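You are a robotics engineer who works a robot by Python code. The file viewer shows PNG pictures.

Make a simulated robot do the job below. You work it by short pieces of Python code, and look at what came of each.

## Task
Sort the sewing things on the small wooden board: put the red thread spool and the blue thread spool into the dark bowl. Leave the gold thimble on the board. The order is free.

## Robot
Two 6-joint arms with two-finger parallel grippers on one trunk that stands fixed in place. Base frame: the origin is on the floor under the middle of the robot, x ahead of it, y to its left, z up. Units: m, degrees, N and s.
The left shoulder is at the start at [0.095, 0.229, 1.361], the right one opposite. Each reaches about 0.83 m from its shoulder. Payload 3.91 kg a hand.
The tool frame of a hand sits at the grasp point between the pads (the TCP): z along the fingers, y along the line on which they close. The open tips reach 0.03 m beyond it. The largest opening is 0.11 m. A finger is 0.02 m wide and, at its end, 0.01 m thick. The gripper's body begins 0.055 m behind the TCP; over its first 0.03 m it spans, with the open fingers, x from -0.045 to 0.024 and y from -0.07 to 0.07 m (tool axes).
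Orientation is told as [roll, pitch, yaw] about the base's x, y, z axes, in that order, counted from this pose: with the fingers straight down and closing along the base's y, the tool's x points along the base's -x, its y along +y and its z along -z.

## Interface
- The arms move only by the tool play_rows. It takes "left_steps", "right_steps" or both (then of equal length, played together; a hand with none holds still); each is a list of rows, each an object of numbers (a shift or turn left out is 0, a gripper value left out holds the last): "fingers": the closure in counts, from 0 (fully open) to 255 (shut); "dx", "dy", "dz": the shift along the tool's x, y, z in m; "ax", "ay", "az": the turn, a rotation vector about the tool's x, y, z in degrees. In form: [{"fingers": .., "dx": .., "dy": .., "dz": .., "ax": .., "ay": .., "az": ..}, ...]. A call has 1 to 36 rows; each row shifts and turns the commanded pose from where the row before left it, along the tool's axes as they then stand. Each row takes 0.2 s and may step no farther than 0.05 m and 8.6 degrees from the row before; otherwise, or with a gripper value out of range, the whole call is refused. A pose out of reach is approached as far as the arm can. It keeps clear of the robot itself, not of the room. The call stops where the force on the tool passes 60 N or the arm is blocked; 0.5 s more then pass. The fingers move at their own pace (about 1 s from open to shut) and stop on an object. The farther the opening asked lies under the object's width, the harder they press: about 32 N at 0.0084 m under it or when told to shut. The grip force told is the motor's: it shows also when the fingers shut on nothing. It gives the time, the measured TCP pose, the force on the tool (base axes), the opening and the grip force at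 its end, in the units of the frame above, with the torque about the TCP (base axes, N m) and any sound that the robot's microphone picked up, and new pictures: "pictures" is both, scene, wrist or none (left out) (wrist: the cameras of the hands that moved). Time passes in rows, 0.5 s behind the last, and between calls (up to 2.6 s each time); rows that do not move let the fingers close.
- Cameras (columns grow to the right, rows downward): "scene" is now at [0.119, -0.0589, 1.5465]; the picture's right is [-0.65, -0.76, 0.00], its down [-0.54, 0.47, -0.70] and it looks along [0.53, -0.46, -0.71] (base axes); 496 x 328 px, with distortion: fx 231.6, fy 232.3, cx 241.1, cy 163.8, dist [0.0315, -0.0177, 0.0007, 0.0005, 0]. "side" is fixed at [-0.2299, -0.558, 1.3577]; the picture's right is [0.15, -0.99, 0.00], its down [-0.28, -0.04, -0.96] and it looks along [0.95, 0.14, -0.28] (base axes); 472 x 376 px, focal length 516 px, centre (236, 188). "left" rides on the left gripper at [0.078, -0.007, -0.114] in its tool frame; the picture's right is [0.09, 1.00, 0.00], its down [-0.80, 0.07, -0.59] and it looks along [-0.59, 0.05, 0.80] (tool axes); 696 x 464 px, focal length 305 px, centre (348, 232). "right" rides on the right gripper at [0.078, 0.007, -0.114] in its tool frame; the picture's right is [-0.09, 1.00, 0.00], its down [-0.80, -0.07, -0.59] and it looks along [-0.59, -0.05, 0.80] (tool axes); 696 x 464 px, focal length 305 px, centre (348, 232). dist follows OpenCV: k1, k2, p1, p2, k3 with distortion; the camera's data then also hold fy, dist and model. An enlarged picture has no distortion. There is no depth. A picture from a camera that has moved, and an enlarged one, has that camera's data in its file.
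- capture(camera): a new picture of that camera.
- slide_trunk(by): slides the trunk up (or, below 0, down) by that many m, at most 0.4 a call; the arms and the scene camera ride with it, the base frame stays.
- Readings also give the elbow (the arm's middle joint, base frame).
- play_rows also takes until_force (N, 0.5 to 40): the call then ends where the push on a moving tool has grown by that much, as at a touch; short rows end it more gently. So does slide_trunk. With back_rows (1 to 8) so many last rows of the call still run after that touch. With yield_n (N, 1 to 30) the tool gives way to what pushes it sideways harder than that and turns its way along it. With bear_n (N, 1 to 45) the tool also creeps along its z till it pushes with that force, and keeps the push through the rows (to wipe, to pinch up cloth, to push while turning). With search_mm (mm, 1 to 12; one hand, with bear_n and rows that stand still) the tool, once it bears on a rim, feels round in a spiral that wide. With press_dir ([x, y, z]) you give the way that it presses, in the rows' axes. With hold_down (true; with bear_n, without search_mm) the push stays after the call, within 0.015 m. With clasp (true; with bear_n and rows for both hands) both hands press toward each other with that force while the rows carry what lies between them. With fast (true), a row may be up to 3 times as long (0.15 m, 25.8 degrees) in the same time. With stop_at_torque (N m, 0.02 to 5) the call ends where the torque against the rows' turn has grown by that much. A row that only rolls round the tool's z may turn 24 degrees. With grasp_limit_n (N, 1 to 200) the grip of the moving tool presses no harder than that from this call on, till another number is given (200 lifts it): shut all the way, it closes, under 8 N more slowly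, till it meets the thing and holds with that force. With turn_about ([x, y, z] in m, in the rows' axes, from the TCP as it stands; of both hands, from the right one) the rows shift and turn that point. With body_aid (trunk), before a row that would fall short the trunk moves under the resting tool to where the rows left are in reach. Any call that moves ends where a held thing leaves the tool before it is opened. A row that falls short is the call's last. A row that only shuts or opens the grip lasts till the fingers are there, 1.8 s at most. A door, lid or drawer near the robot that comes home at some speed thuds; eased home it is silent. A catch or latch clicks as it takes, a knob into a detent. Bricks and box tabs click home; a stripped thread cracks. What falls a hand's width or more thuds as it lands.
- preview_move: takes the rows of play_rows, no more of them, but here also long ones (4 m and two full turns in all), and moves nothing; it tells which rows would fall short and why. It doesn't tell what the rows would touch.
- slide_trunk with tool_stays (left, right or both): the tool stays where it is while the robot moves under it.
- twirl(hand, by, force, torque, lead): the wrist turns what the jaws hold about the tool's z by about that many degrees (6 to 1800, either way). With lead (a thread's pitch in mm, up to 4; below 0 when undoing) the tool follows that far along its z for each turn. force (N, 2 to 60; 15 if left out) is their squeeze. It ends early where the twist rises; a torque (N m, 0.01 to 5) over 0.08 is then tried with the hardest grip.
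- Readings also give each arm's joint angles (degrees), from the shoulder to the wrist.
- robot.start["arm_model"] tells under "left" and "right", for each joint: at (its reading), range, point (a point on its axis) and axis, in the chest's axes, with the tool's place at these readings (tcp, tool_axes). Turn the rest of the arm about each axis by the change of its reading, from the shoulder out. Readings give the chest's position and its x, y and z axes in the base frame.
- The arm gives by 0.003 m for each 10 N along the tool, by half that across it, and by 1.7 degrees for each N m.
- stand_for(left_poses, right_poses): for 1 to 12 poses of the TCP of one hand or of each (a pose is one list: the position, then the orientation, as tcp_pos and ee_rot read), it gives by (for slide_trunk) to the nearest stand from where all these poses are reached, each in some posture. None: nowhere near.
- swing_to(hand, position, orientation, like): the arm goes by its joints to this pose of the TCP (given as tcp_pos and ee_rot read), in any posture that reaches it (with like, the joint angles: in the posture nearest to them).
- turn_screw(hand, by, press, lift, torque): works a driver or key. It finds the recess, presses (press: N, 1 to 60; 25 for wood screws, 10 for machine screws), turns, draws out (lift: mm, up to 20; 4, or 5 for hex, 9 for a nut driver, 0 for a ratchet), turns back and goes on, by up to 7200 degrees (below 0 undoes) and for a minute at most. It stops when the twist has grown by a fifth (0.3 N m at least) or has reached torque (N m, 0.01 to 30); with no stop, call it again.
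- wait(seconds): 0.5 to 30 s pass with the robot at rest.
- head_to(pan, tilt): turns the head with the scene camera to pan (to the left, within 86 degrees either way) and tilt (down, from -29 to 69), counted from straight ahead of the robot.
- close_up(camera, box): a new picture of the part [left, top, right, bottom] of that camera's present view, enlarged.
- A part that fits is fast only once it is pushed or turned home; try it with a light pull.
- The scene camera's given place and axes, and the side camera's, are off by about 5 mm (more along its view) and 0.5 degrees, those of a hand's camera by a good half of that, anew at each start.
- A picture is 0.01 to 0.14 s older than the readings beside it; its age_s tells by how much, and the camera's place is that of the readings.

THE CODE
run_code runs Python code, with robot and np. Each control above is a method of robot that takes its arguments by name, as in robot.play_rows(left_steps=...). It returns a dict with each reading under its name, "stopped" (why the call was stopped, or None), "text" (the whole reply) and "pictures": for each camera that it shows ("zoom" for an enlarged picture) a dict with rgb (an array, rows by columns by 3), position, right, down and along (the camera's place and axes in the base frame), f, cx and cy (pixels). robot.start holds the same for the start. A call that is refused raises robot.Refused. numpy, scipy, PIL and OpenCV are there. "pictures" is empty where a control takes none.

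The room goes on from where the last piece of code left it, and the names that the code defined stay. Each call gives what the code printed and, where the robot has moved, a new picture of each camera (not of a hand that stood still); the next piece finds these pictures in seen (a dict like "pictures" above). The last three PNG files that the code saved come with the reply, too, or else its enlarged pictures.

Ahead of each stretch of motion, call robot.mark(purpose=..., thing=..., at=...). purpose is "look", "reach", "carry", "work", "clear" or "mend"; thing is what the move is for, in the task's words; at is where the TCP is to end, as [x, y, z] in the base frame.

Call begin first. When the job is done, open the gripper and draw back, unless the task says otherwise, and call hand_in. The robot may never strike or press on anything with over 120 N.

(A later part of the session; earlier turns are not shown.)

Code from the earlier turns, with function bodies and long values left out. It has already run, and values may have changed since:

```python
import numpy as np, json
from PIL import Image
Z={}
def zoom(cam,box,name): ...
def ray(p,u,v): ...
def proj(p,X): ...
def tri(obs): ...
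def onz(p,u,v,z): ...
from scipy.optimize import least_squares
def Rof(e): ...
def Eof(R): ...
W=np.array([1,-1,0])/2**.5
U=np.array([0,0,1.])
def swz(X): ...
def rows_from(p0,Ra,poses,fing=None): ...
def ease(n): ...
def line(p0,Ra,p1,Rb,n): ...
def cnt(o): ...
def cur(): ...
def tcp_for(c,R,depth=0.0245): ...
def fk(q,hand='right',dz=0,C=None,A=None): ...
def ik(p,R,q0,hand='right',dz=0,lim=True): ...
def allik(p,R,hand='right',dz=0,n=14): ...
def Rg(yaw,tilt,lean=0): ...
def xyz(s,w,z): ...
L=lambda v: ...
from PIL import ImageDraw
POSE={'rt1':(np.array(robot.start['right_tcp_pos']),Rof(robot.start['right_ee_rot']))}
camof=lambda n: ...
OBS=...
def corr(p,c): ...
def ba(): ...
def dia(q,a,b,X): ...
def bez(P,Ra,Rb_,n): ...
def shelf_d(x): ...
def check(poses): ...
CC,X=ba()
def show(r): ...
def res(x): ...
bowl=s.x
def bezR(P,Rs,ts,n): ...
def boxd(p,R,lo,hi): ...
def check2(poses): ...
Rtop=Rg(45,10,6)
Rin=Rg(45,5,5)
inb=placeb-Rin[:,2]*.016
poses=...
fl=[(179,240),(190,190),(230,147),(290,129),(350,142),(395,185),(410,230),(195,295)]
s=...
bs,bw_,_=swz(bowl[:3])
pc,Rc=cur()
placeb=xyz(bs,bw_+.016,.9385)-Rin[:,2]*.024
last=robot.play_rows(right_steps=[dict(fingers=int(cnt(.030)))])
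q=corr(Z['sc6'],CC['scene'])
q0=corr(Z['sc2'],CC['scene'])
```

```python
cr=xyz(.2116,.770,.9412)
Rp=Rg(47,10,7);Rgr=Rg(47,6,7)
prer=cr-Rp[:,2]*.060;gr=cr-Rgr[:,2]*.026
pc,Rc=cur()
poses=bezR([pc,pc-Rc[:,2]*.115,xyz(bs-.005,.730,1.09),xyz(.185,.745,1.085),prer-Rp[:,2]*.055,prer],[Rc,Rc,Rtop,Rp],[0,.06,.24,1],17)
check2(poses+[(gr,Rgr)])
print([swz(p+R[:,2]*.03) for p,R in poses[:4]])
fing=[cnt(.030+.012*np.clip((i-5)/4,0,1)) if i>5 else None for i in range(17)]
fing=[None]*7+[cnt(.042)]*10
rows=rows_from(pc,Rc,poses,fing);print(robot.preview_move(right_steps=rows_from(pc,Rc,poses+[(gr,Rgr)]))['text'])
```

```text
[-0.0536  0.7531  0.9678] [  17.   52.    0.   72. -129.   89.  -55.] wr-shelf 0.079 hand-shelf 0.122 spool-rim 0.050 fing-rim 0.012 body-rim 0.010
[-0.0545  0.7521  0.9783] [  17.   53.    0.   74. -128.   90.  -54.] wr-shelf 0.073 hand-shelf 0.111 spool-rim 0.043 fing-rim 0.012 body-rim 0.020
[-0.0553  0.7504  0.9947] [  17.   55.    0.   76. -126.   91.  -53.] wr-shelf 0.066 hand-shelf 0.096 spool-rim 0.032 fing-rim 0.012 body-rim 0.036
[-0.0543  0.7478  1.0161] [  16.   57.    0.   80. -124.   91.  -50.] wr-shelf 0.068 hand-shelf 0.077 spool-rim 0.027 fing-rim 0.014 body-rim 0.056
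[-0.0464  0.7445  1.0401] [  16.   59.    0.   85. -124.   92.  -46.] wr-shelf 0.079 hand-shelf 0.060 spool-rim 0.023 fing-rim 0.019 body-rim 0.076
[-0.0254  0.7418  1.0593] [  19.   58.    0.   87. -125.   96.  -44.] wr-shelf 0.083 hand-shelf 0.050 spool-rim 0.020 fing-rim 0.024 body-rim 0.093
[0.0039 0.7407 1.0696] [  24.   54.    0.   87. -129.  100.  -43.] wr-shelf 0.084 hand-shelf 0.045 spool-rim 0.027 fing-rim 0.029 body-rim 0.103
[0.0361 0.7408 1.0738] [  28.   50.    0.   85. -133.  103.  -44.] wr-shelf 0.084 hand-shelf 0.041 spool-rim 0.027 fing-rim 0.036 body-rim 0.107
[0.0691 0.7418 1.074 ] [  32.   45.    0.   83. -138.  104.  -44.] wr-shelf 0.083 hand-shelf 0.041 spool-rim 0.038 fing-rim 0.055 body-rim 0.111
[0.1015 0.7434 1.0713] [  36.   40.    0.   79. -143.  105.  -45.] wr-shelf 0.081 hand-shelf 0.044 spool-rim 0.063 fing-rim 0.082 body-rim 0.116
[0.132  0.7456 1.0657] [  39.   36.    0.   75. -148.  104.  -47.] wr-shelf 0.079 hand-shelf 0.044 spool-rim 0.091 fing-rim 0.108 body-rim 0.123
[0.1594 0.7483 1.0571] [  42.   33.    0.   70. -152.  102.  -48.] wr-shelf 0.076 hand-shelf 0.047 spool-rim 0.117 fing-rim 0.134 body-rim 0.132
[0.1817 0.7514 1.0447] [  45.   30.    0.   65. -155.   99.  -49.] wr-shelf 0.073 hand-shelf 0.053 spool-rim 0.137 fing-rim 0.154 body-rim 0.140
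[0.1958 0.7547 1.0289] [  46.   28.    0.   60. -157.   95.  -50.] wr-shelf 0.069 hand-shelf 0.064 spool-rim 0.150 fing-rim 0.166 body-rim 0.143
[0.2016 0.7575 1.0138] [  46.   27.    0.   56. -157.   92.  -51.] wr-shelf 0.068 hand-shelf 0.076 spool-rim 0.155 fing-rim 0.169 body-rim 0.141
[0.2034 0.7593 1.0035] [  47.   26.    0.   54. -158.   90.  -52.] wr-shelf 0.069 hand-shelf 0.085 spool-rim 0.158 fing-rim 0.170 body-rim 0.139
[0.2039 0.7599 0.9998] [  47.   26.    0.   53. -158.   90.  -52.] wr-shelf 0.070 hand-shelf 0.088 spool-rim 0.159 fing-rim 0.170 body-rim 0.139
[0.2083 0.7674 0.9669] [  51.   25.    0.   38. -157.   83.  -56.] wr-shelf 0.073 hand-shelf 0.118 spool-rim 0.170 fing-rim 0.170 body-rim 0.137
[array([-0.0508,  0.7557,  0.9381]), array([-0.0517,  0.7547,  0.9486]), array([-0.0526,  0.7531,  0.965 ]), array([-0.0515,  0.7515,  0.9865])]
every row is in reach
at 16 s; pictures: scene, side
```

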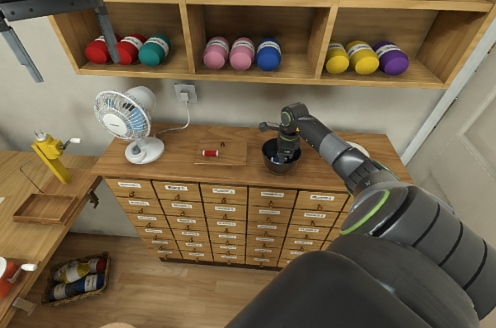

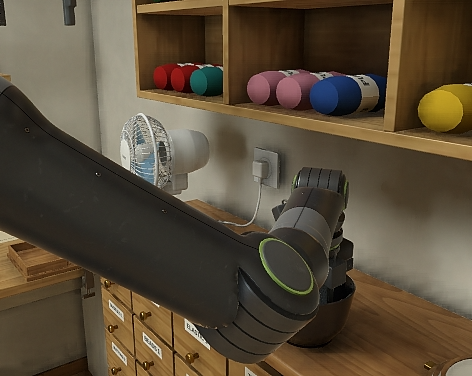

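```python
robot.mark(purpose='reach',thing='red thread spool',at=L(gr))
last=robot.play_rows(right_steps=rows);show(last);print(prer)
p=zoom('right',[230,40,515,230],'rt6');POSE['rt6']=cur()
q=corr(p,CC['right'])
im=Image.fromarray(p['rgb']);d=ImageDraw.Draw(im)
for Y in [xyz(.1836,.771,.9412),xyz(.2390,.769,.9412)]:
    u,v=proj(q,Y);print(u.round(1),v.round(1));d.ellipse([u-2,v-2,u+2,v+2],outline='lime')
im.save('rt6.png')
```

```text
{'stopped': None, 't': 19.7, 'right_tcp_pos': [0.6819, -0.3929, 0.9998], 'right_ee_rot': [9.8, 6.5, -132.1], 'right_force': [-0.3, -0.5, -0.5], 'right_ft_torque': [0.02, -0.01, 0.0], 'right_opening': 0.0413, 'right_gripper_force': 0.1, 'right_joint angles': [45.7, 26.1, 0.0, 55.5, -158.1, 90.9, -51.3], 'right_elbow': [0.3491, -0.3605, 1.1421]}
   right joints allow a turn about the tool's z of: [220.0, -120.0]
[ 0.6815 -0.3931  0.9998]
rt6 {'position': array([ 0.7163, -0.3379,  1.1197]), 'right': array([ 0.6577, -0.7365,  0.1577]), 'down': array([-0.7035, -0.5257,  0.4783]), 'along': array([-0.2694, -0.4256, -0.8639]), 'f': 745.6, 'cx': 288.2, 'cy': 468.9, 'age_s': 0.104, 'rgb': (464, 696, 3)}
298.3 411.9
277.7 188.5
at 20 s; pictures: scene, right, side, rt6.png
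```

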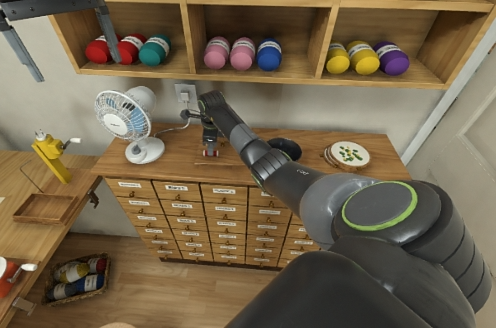

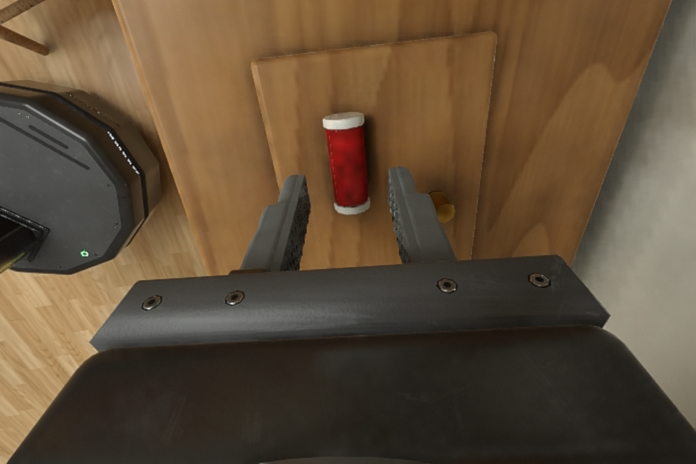

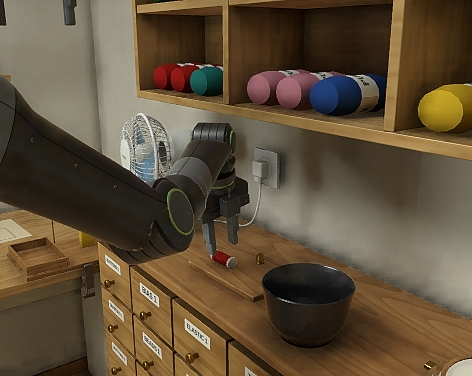

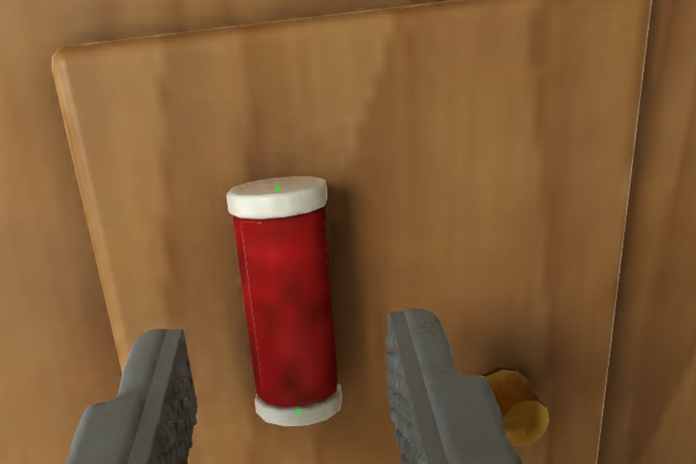

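```python
Rgr=Rg(46.7,5.5,6)
gr=cr-Rgr[:,2]*.027
pc,Rc=cur()
last=robot.play_rows(right_steps=rows_from(pc,Rc,line(pc,Rc,gr,Rgr,6)),until_force=3);show(last);print(gr)
if last['stopped'] is None and last['right_force'][2]<1.3 and .9665<last['right_tcp_pos'][2]<.9695:
    last=robot.play_rows(right_steps=[dict(fingers=255)],grasp_limit_n=15);show(last)
p=zoom('right',[250,30,550,260],'rt7');zoom('side',[180,215,300,311],'sd7');
```

```text
{'stopped': None, 't': 21.9, 'right_tcp_pos': [0.6915, -0.3959, 0.9683], 'right_ee_rot': [6.1, 6.5, -132.4], 'right_force': [0.0, 0.1, 0.4], 'right_ft_torque': [-0.01, 0.01, 0.02], 'right_opening': 0.0413, 'right_gripper_force': 0.0, 'right_joint angles': [50.2, 25.4, 0.0, 40.8, -157.0, 84.6, -55.0], 'right_elbow': [0.3697, -0.3492, 1.1603]}
   right joints allow a turn about the tool's z of: [220.0, -110.0]
[ 0.6903 -0.3951  0.9679]
{'stopped': None, 't': 23.7, 'right_tcp_pos': [0.6902, -0.3959, 0.9687], 'right_ee_rot': [5.5, 6.4, -132.5], 'right_force': [-0.9, -0.1, 2.3], 'right_mean force': [0.03, 0.2, 0.54], 'right_ft_torque': [0.01, 0.0, -0.01], 'right_opening': 0.0216, 'right_gripper_force': 14.8, 'right_joint angles': [50.6, 25.4, 0.0, 40.1, -156.8, 84.8, -55.2], 'right_elbow': [0.3726, -0.346, 1.162]}
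   right joints allow a turn about the tool's z of: [220.0, -110.0]
rt7 {'position': array([ 0.7328, -0.3456,  1.0907]), 'right': array([ 0.6657, -0.7414,  0.0849]), 'down': array([-0.6742, -0.5487,  0.4943]), 'along': array([-0.3199, -0.3863, -0.8652]), 'f': 616.0, 'cx': 243.1, 'cy': 407.5, 'age_s': 0.121, 'rgb': (464, 696, 3)}
sd7 {'position': array([-0.2299, -0.558 ,  1.3577]), 'right': array([ 0.1494, -0.9888,  0.    ]), 'down': array([-0.2796, -0.0423, -0.9592]), 'along': array([ 0.9484,  0.1433, -0.2828]), 'f': 2023.1, 'cx': 220.3, 'cy': -105.8, 'age_s': 0.122, 'rgb': (376, 472, 3)}
at 24 s; pictures: scene, right, side, rt7.png, sd7.png
```

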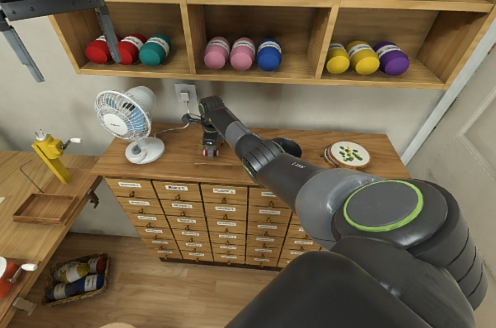

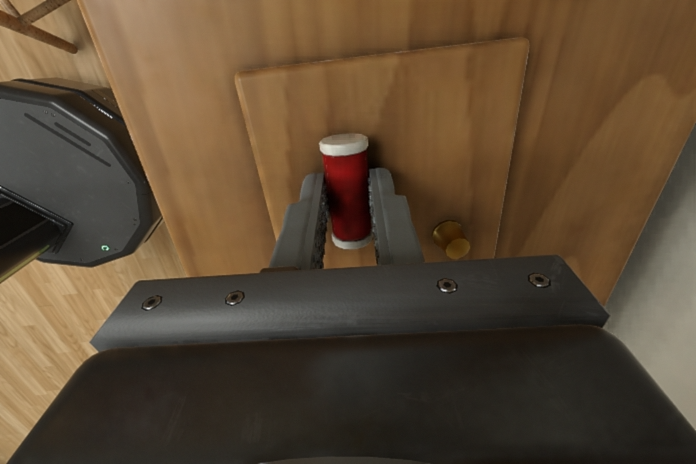

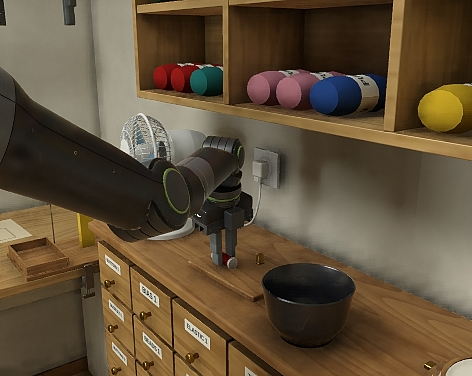

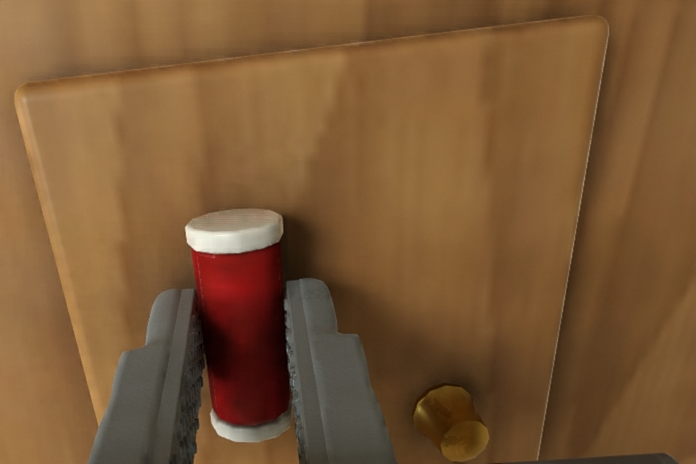

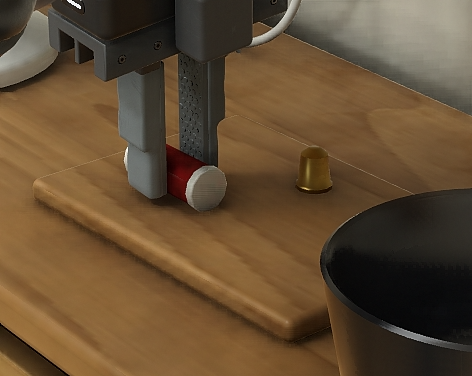

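```python
pc,Rc=cur()
Rin=Rg(45,4,5.5);Rtop=Rg(45.5,10,7)
placer=xyz(bs,bw_-.019,.9380)-Rin[:,2]*.027
inr=placer-Rin[:,2]*.030
poses=bezR([pc,xyz(.203,.752,1.05),xyz(.19,.738,1.088),xyz(bs-.005,.725,1.10),xyz(bs-.008,.716,1.08),inr],[Rc,Rtop,Rg(45,8,6),Rin],[0,.16,.7,1],18)
check2(poses+[(placer,Rin)])
rows=rows_from(pc,Rc,poses);pv=robot.preview_move(right_steps=rows)['text'];print(pv)
ok=min(boxd(p,R,(-.029,-.012,.009),(.029,.012,.041)) for p,R in poses)>.012
if pv.startswith('every') and ok:
    robot.mark(purpose='carry',thing='red thread spool',at=L(placer))
    last=robot.play_rows(right_steps=rows);show(last);print(inr)
    zoom('right',[200,60,500,260],'rt8');POSE['rt8']=cur()
```

```text
[0.2079 0.7673 0.9721] [  51.   25.    0.   38. -157.   84.  -56.] wr-shelf 0.068 hand-shelf 0.114 spool-rim 0.168 fing-rim 0.171 body-rim 0.138
[0.2071 0.7654 0.9816] [  50.   26.    0.   43. -157.   86.  -54.] wr-shelf 0.065 hand-shelf 0.104 spool-rim 0.165 fing-rim 0.171 body-rim 0.139
[0.205  0.7622 0.9964] [  48.   26.    0.   49. -157.   89.  -52.] wr-shelf 0.064 hand-shelf 0.090 spool-rim 0.160 fing-rim 0.171 body-rim 0.140
[0.1992 0.7578 1.0151] [  46.   27.    0.   56. -157.   93.  -50.] wr-shelf 0.067 hand-shelf 0.074 spool-rim 0.153 fing-rim 0.168 body-rim 0.141
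[0.1864 0.7526 1.0345] [  45.   29.    0.   63. -156.   97.  -48.] wr-shelf 0.072 hand-shelf 0.059 spool-rim 0.141 fing-rim 0.158 body-rim 0.139
[0.1656 0.7473 1.051 ] [  43.   31.    0.   69. -153.  101.  -47.] wr-shelf 0.077 hand-shelf 0.050 spool-rim 0.122 fing-rim 0.139 body-rim 0.133
[0.1391 0.7425 1.0632] [  40.   35.    0.   75. -149.  104.  -46.] wr-shelf 0.081 hand-shelf 0.046 spool-rim 0.098 fing-rim 0.115 body-rim 0.126
[0.1095 0.7381 1.0717] [  37.   39.    0.   79. -144.  106.  -44.] wr-shelf 0.085 hand-shelf 0.044 spool-rim 0.071 fing-rim 0.090 body-rim 0.121
[0.0783 0.7341 1.077 ] [  33.   44.    0.   83. -139.  106.  -43.] wr-shelf 0.088 hand-shelf 0.039 spool-rim 0.047 fing-rim 0.066 body-rim 0.118
[0.0467 0.7303 1.0792] [  29.   48.    0.   86. -134.  106.  -42.] wr-shelf 0.090 hand-shelf 0.038 spool-rim 0.033 fing-rim 0.047 body-rim 0.117
[0.0158 0.7267 1.0781] [  25.   53.    0.   89. -128.  104.  -41.] wr-shelf 0.092 hand-shelf 0.040 spool-rim 0.034 fing-rim 0.038 body-rim 0.116
[-0.013   0.7233  1.0728] [  20.   58.    0.   90. -124.  100.  -41.] wr-shelf 0.094 hand-shelf 0.046 spool-rim 0.032 fing-rim 0.033 body-rim 0.111
[-0.0373  0.7202  1.0613] [  16.   61.    0.   90. -120.   97.  -41.] wr-shelf 0.095 hand-shelf 0.058 spool-rim 0.024 fing-rim 0.023 body-rim 0.102
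[-0.0517  0.7178  1.0425] [  13.   61.    0.   89. -119.   94.  -43.] wr-shelf 0.094 hand-shelf 0.072 spool-rim 0.021 fing-rim 0.006 body-rim 0.086
[-0.056   0.7168  1.0231] [  12.   60.    0.   88. -120.   93.  -44.] wr-shelf 0.093 hand-shelf 0.085 spool-rim 0.018 fing-rim 0.001 body-rim 0.067
[-0.0565  0.7164  1.0078] [  12.   58.    0.   86. -122.   92.  -46.] wr-shelf 0.092 hand-shelf 0.097 spool-rim 0.018 fing-rim 0.000 body-rim 0.053
[-0.0563  0.7164  0.998 ] [  12.   57.    0.   85. -122.   92.  -46.] wr-shelf 0.093 hand-shelf 0.105 spool-rim 0.025 fing-rim 0.000 body-rim 0.043
[-0.0562  0.7164  0.9946] [  12.   56.    0.   85. -123.   92.  -47.] wr-shelf 0.094 hand-shelf 0.108 spool-rim 0.027 fing-rim 0.000 body-rim 0.040
[-0.0534  0.7185  0.9648] [  12.   53.    0.   81. -126.   90.  -49.] wr-shelf 0.105 hand-shelf 0.133 spool-rim 0.051 fing-rim 0.000 body-rim 0.010
every row is in reach
{'stopped': None, 't': 28.4, 'right_tcp_pos': [0.4682, -0.5468, 0.9933], 'right_ee_rot': [4.5, 5.6, -134.8], 'right_force': [-0.1, -0.9, 0.2], 'right_ft_torque': [-0.02, 0.01, 0.0], 'right_opening': 0.0214, 'right_gripper_force': 15.5, 'right_joint angles': [10.8, 56.8, 0.0, 86.3, -122.9, 91.1, -45.4], 'right_elbow': [0.1503, -0.5258, 1.1521]}
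   right joints allow a turn about the tool's z of: [210.0, -120.0]
[ 0.4668 -0.5463  0.9946]
rt8 {'position': array([ 0.5145, -0.4969,  1.1132]), 'right': array([ 0.6369, -0.7679,  0.0678]), 'down': array([-0.6848, -0.5232,  0.5072]), 'along': array([-0.354 , -0.3695, -0.8592]), 'f': 708.4, 'cx': 343.4, 'cy': 399.0, 'age_s': 0.095, 'rgb': (464, 696, 3)}
at 28 s; pictures: scene, right, side, rt8.png
```

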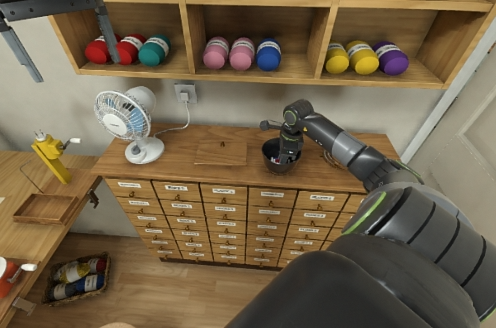

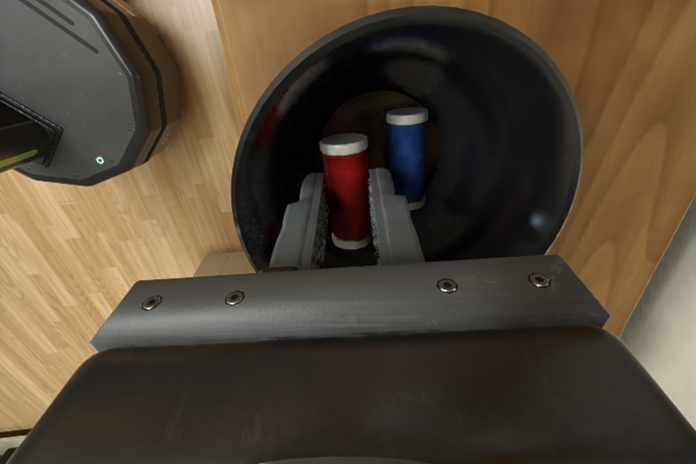

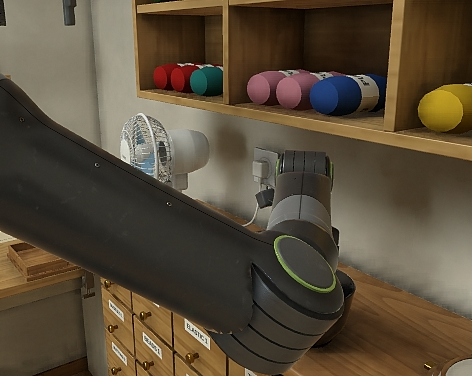

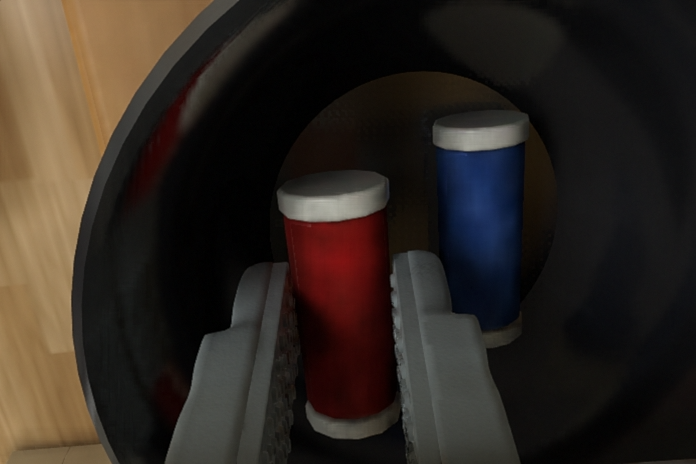

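```python
q=corr(seen['right'],CC['right'])
s=least_squares(lambda x:[np.linalg.norm(onz(q,u,v,x[2])[:2]-x[:2])-.0695 for u,v in [(231,190),(252,110),(310,42),(430,5),(520,33),(570,95),(583,155),(570,215),(245,255)]],[.48,-.56,1.0]);print('rim',s.x,swz(s.x),s.fun)
q=corr(Z['rt8'],CC['right'])
print('blue',swz(onz(q,481,121,.938)),swz(onz(q,484,330,.938)),'bowl',bs,bw_)
pc,Rc=cur()
def intool(u,v,x=.01):
    o,d=ray(q,u,v);o=Rc.T@(o-pc);d=Rc.T@d;return o+d*(x-o[0])/d[0]
for uv in [(394,254),(440,260),(450,310),(478,318),(522,455),(243,270),(203,337),(166,460)]: print(uv,intool(*uv))
```

```text
rim [ 0.4888 -0.5585  1.0008] [-0.0493  0.7405  1.0008] [-0.0004 -0.      0.0007  0.0002 -0.0002 -0.0007  0.      0.0005 -0.0001]
blue [-0.0206  0.7551  0.938 ] [-0.0743  0.7564  0.938 ] bowl -0.050770266889194074 0.739350850408654
(394, 254) [0.01   0.0104 0.0353]
(440, 260) [0.01   0.02   0.0306]
(450, 310) [0.01   0.0196 0.0092]
(478, 318) [0.01   0.0243 0.0055]
(522, 455) [ 0.01    0.0249 -0.0328]
(243, 270) [ 0.01   -0.0229  0.0333]
(203, 337) [ 0.01   -0.0273  0.006 ]
(166, 460) [ 0.01   -0.0272 -0.0289]
at 28 s; pictures: none, as the robot has not moved
```

```python
placer=xyz(-.0495,.722,.9375)-Rc[:,2]*.027
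last=robot.play_rows(right_steps=rows_from(pc,Rc,line(pc,Rc,placer,Rc,6)),until_force=2.5);show(last);print(placer)
if last['right_tcp_pos'][2]<.971:
    robot.mark(purpose='clear',thing='red thread spool',at=L(xyz(-.055,.665,1.085)))
    last=robot.play_rows(right_steps=[dict(fingers=int(cnt(.028)))]);show(last)
```

```text
{'stopped': None, 't': 30.2, 'right_tcp_pos': [0.4705, -0.5455, 0.9649], 'right_ee_rot': [4.4, 5.6, -134.9], 'right_force': [0.0, 0.0, -0.2], 'right_ft_torque': [0.01, -0.04, -0.01], 'right_opening': 0.0214, 'right_gripper_force': 15.1, 'right_joint angles': [10.8, 53.4, 0.0, 83.1, -126.3, 89.2, -47.8], 'right_elbow': [0.1544, -0.5155, 1.1358]}
   right joints allow a turn about the tool's z of: [220.0, -120.0]
[ 0.4722 -0.5459  0.9643]
{'stopped': None, 't': 31.0, 'right_tcp_pos': [0.4702, -0.5452, 0.9647], 'right_ee_rot': [4.4, 5.6, -134.8], 'right_force': [0.5, -0.3, 0.6], 'right_mean force': [0.12, 0.17, -0.2], 'right_ft_torque': [0.01, 0.01, 0.03], 'right_opening': 0.0284, 'right_gripper_force': 0.0, 'right_joint angles': [10.8, 53.3, 0.0, 83.1, -126.2, 89.2, -47.8], 'right_elbow': [0.1544, -0.5155, 1.1358]}
   right joints allow a turn about the tool's z of: [220.0, -120.0]
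at 31 s; pictures: scene, right, side
```

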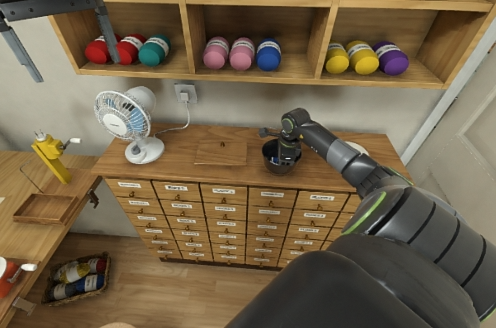

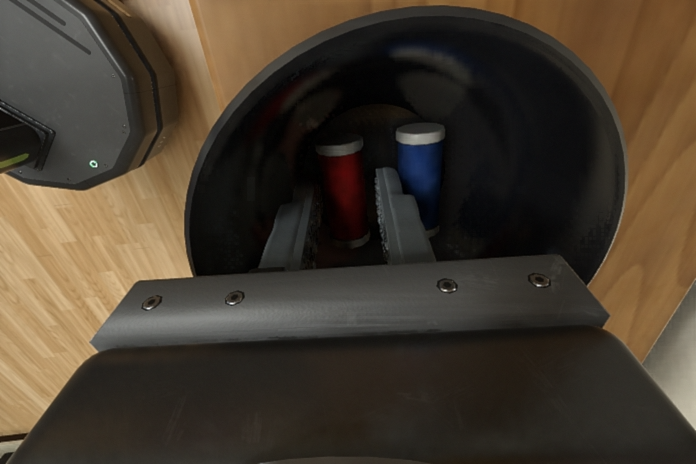

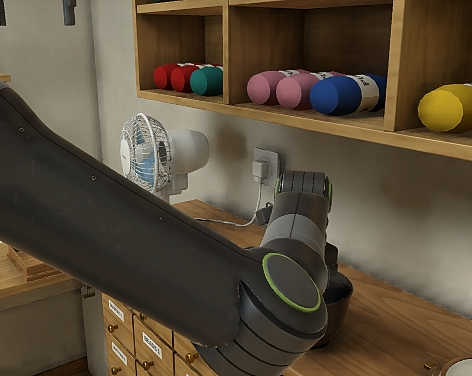

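```python
pc,Rc=cur()
end=xyz(-.065,.645,1.125);Re=Rg(45,12,7)
poses=bezR([pc,pc+U*.07-W*.002,xyz(-.056,.718,1.115),end],[Rc,Rc,Re],[0,.15,1],12)
check2(poses)
fing=[None]*8+[0]*4
rows=rows_from(pc,Rc,poses,fing);pv=robot.preview_move(right_steps=rows)['text'];print(pv)
if pv.startswith('every'):
    robot.mark(purpose='clear',thing='red thread spool',at=L(end))
    last=robot.play_rows(right_steps=rows);show(last)
    zoom('scene',[185,115,315,195],'sc8');zoom('right',[300,20,600,220],'rt9')
```

```text
[-0.053   0.7179  0.9685] [  12.   53.    0.   82. -126.   90.  -49.] wr-shelf 0.105 hand-shelf 0.130 spool-rim 0.048 fing-rim 0.000 body-rim 0.013
[-0.0531  0.7176  0.9792] [  12.   54.    0.   83. -125.   90.  -48.] wr-shelf 0.100 hand-shelf 0.121 spool-rim 0.039 fing-rim 0.000 body-rim 0.024
[-0.0532  0.7172  0.9952] [  12.   56.    0.   85. -123.   92.  -46.] wr-shelf 0.094 hand-shelf 0.107 spool-rim 0.027 fing-rim 0.000 body-rim 0.040
[-0.0536  0.7162  1.0153] [  12.   58.    0.   87. -121.   93.  -45.] wr-shelf 0.091 hand-shelf 0.091 spool-rim 0.018 fing-rim 0.000 body-rim 0.060
[-0.0542  0.7141  1.038 ] [  13.   61.    0.   89. -118.   94.  -43.] wr-shelf 0.094 hand-shelf 0.076 spool-rim 0.019 fing-rim 0.001 body-rim 0.082
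[-0.0553  0.7097  1.0617] [  12.   65.    0.   92. -115.   95.  -40.] wr-shelf 0.101 hand-shelf 0.062 spool-rim 0.023 fing-rim 0.023 body-rim 0.106
[-0.0569  0.7017  1.0844] [  11.   68.    0.   96. -112.   94.  -37.] wr-shelf 0.113 hand-shelf 0.046 spool-rim 0.040 fing-rim 0.045 body-rim 0.129
[-0.059   0.6891  1.1033] [   8.   73.    0.  101. -108.   91.  -33.] wr-shelf 0.130 hand-shelf 0.048 spool-rim 0.057 fing-rim 0.065 body-rim 0.148
[-0.0613  0.6736  1.1157] [   5.   78.    0.  106. -105.   87.  -29.] wr-shelf 0.150 hand-shelf 0.063 spool-rim 0.070 fing-rim 0.079 body-rim 0.163
[-0.0632  0.659   1.122 ] [   1.   83.    0.  110. -103.   82.  -25.] wr-shelf 0.168 hand-shelf 0.078 spool-rim 0.079 fing-rim 0.087 body-rim 0.171
[-0.0645  0.6488  1.1244] [  -3.   87.    0.  113. -102.   78.  -22.] wr-shelf 0.181 hand-shelf 0.088 spool-rim 0.083 fing-rim 0.092 body-rim 0.176
[-0.065  0.645  1.125] [  -4.   89.    0.  114. -101.   76.  -21.] wr-shelf 0.186 hand-shelf 0.092 spool-rim 0.084 fing-rim 0.093 body-rim 0.177
every row is in reach
{'stopped': None, 't': 34.3, 'right_tcp_pos': [0.4116, -0.4993, 1.1251], 'right_ee_rot': [11.8, 6.5, -133.8], 'right_force': [-0.8, 0.0, 0.0], 'right_ft_torque': [0.01, 0.01, 0.01], 'right_opening': 0.1104, 'right_gripper_force': 0.0, 'right_joint angles': [-4.2, 88.8, 0.0, 115.3, -101.8, 76.4, -19.9], 'right_elbow': [0.0938, -0.5838, 1.3297]}
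   right joints allow a turn about the tool's z of: [190.0, -150.0]
sc8 {'position': array([ 0.1192, -0.0593,  1.5475]), 'right': array([-0.652 , -0.7582,  0.0001]), 'down': array([-0.5409,  0.4651, -0.7008]), 'along': array([ 0.5313, -0.457 , -0.7133]), 'f': 885.9, 'cx': 214.2, 'cy': 195.6, 'age_s': 0.112, 'rgb': (324, 496, 3)}
rt9 {'position': array([ 0.4443, -0.4433,  1.2451]), 'right': array([ 0.6282, -0.754 ,  0.192 ]), 'down': array([-0.7328, -0.4905,  0.4716]), 'along': array([-0.2614, -0.4369, -0.8606]), 'f': 708.4, 'cx': 111.4, 'cy': 491.8, 'age_s': 0.1, 'rgb': (464, 696, 3)}
at 34 s; pictures: scene, right, side, sc8.png, rt9.png
```

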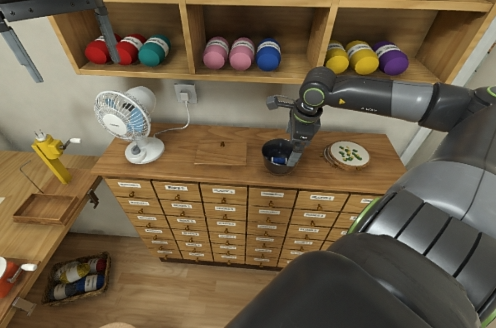

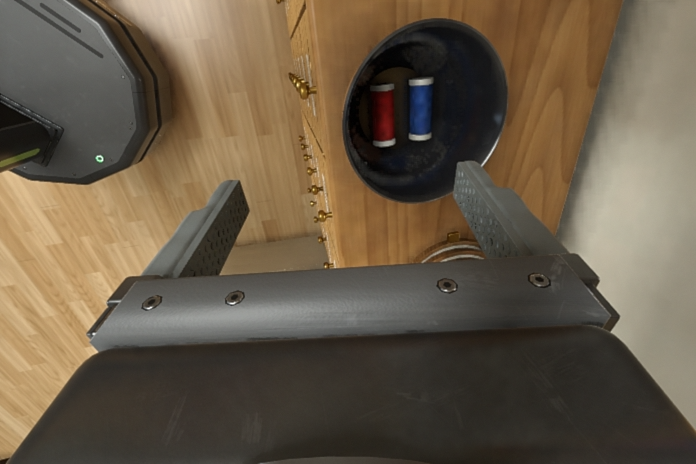

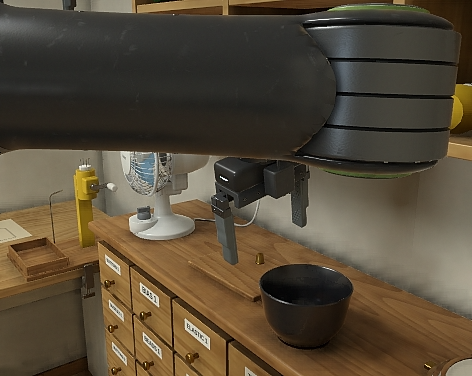

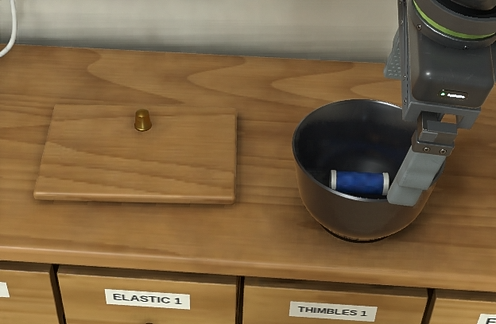

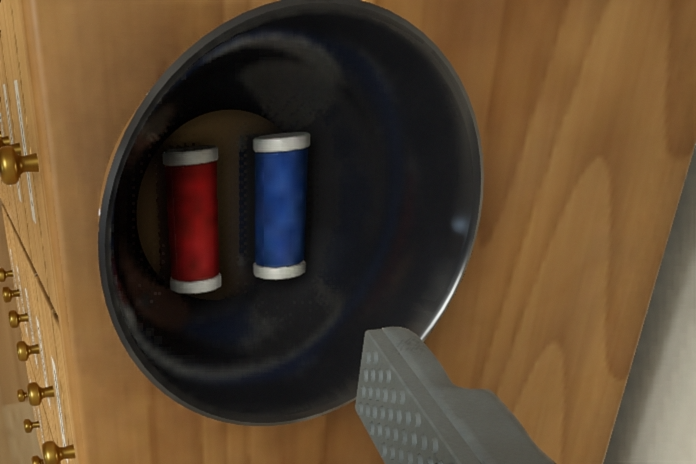

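```python
import cv2
p=zoom('side',[175,225,375,365],'sd9')
a=cv2.cvtColor(Z['sd1']['rgb'],cv2.COLOR_RGB2GRAY);b=cv2.cvtColor(p['rgb'],cv2.COLOR_RGB2GRAY)
m=cv2.matchTemplate(b,a[105:320,215:435],cv2.TM_CCOEFF_NORMED);_,v,_,loc=cv2.minMaxLoc(m);du,dv=loc[0]-215,loc[1]-105
print('bowl shift',swz(onz(p,315+du,162+dv,1.0)-onz(p,315,162,1.0)),v)
print('board corner shift',swz(onz(Z['sc6'],348,216,.93)-onz(Z['sc2'],346,229,.93)),swz(onz(Z['sc6'],38,209,.93)-onz(Z['sc2'],38,210,.93)))
```

```text
sd9 {'position': array([-0.2299, -0.558 ,  1.3577]), 'right': array([ 0.1494, -0.9888,  0.    ]), 'down': array([-0.2796, -0.0423, -0.9592]), 'along': array([ 0.9484,  0.1433, -0.2828]), 'f': 1219.0, 'cx': 144.0, 'cy': -64.5, 'age_s': 0.101, 'rgb': (376, 472, 3)}
bowl shift [-0.0001 -0.0045  0.    ] 0.9669986367225647
board corner shift [-0.0002  0.0124  0.    ] [0.0007 0.0018 0.    ]
at 34 s; pictures: sd9.png
```

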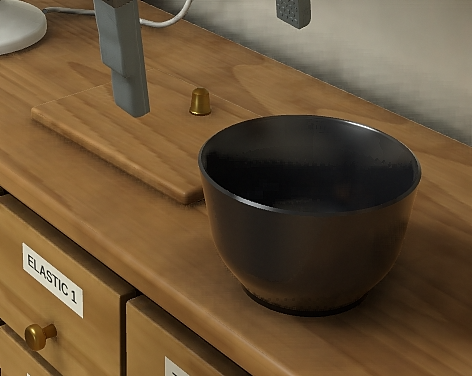

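Request:
hand_in()

```text
Handed in.
```

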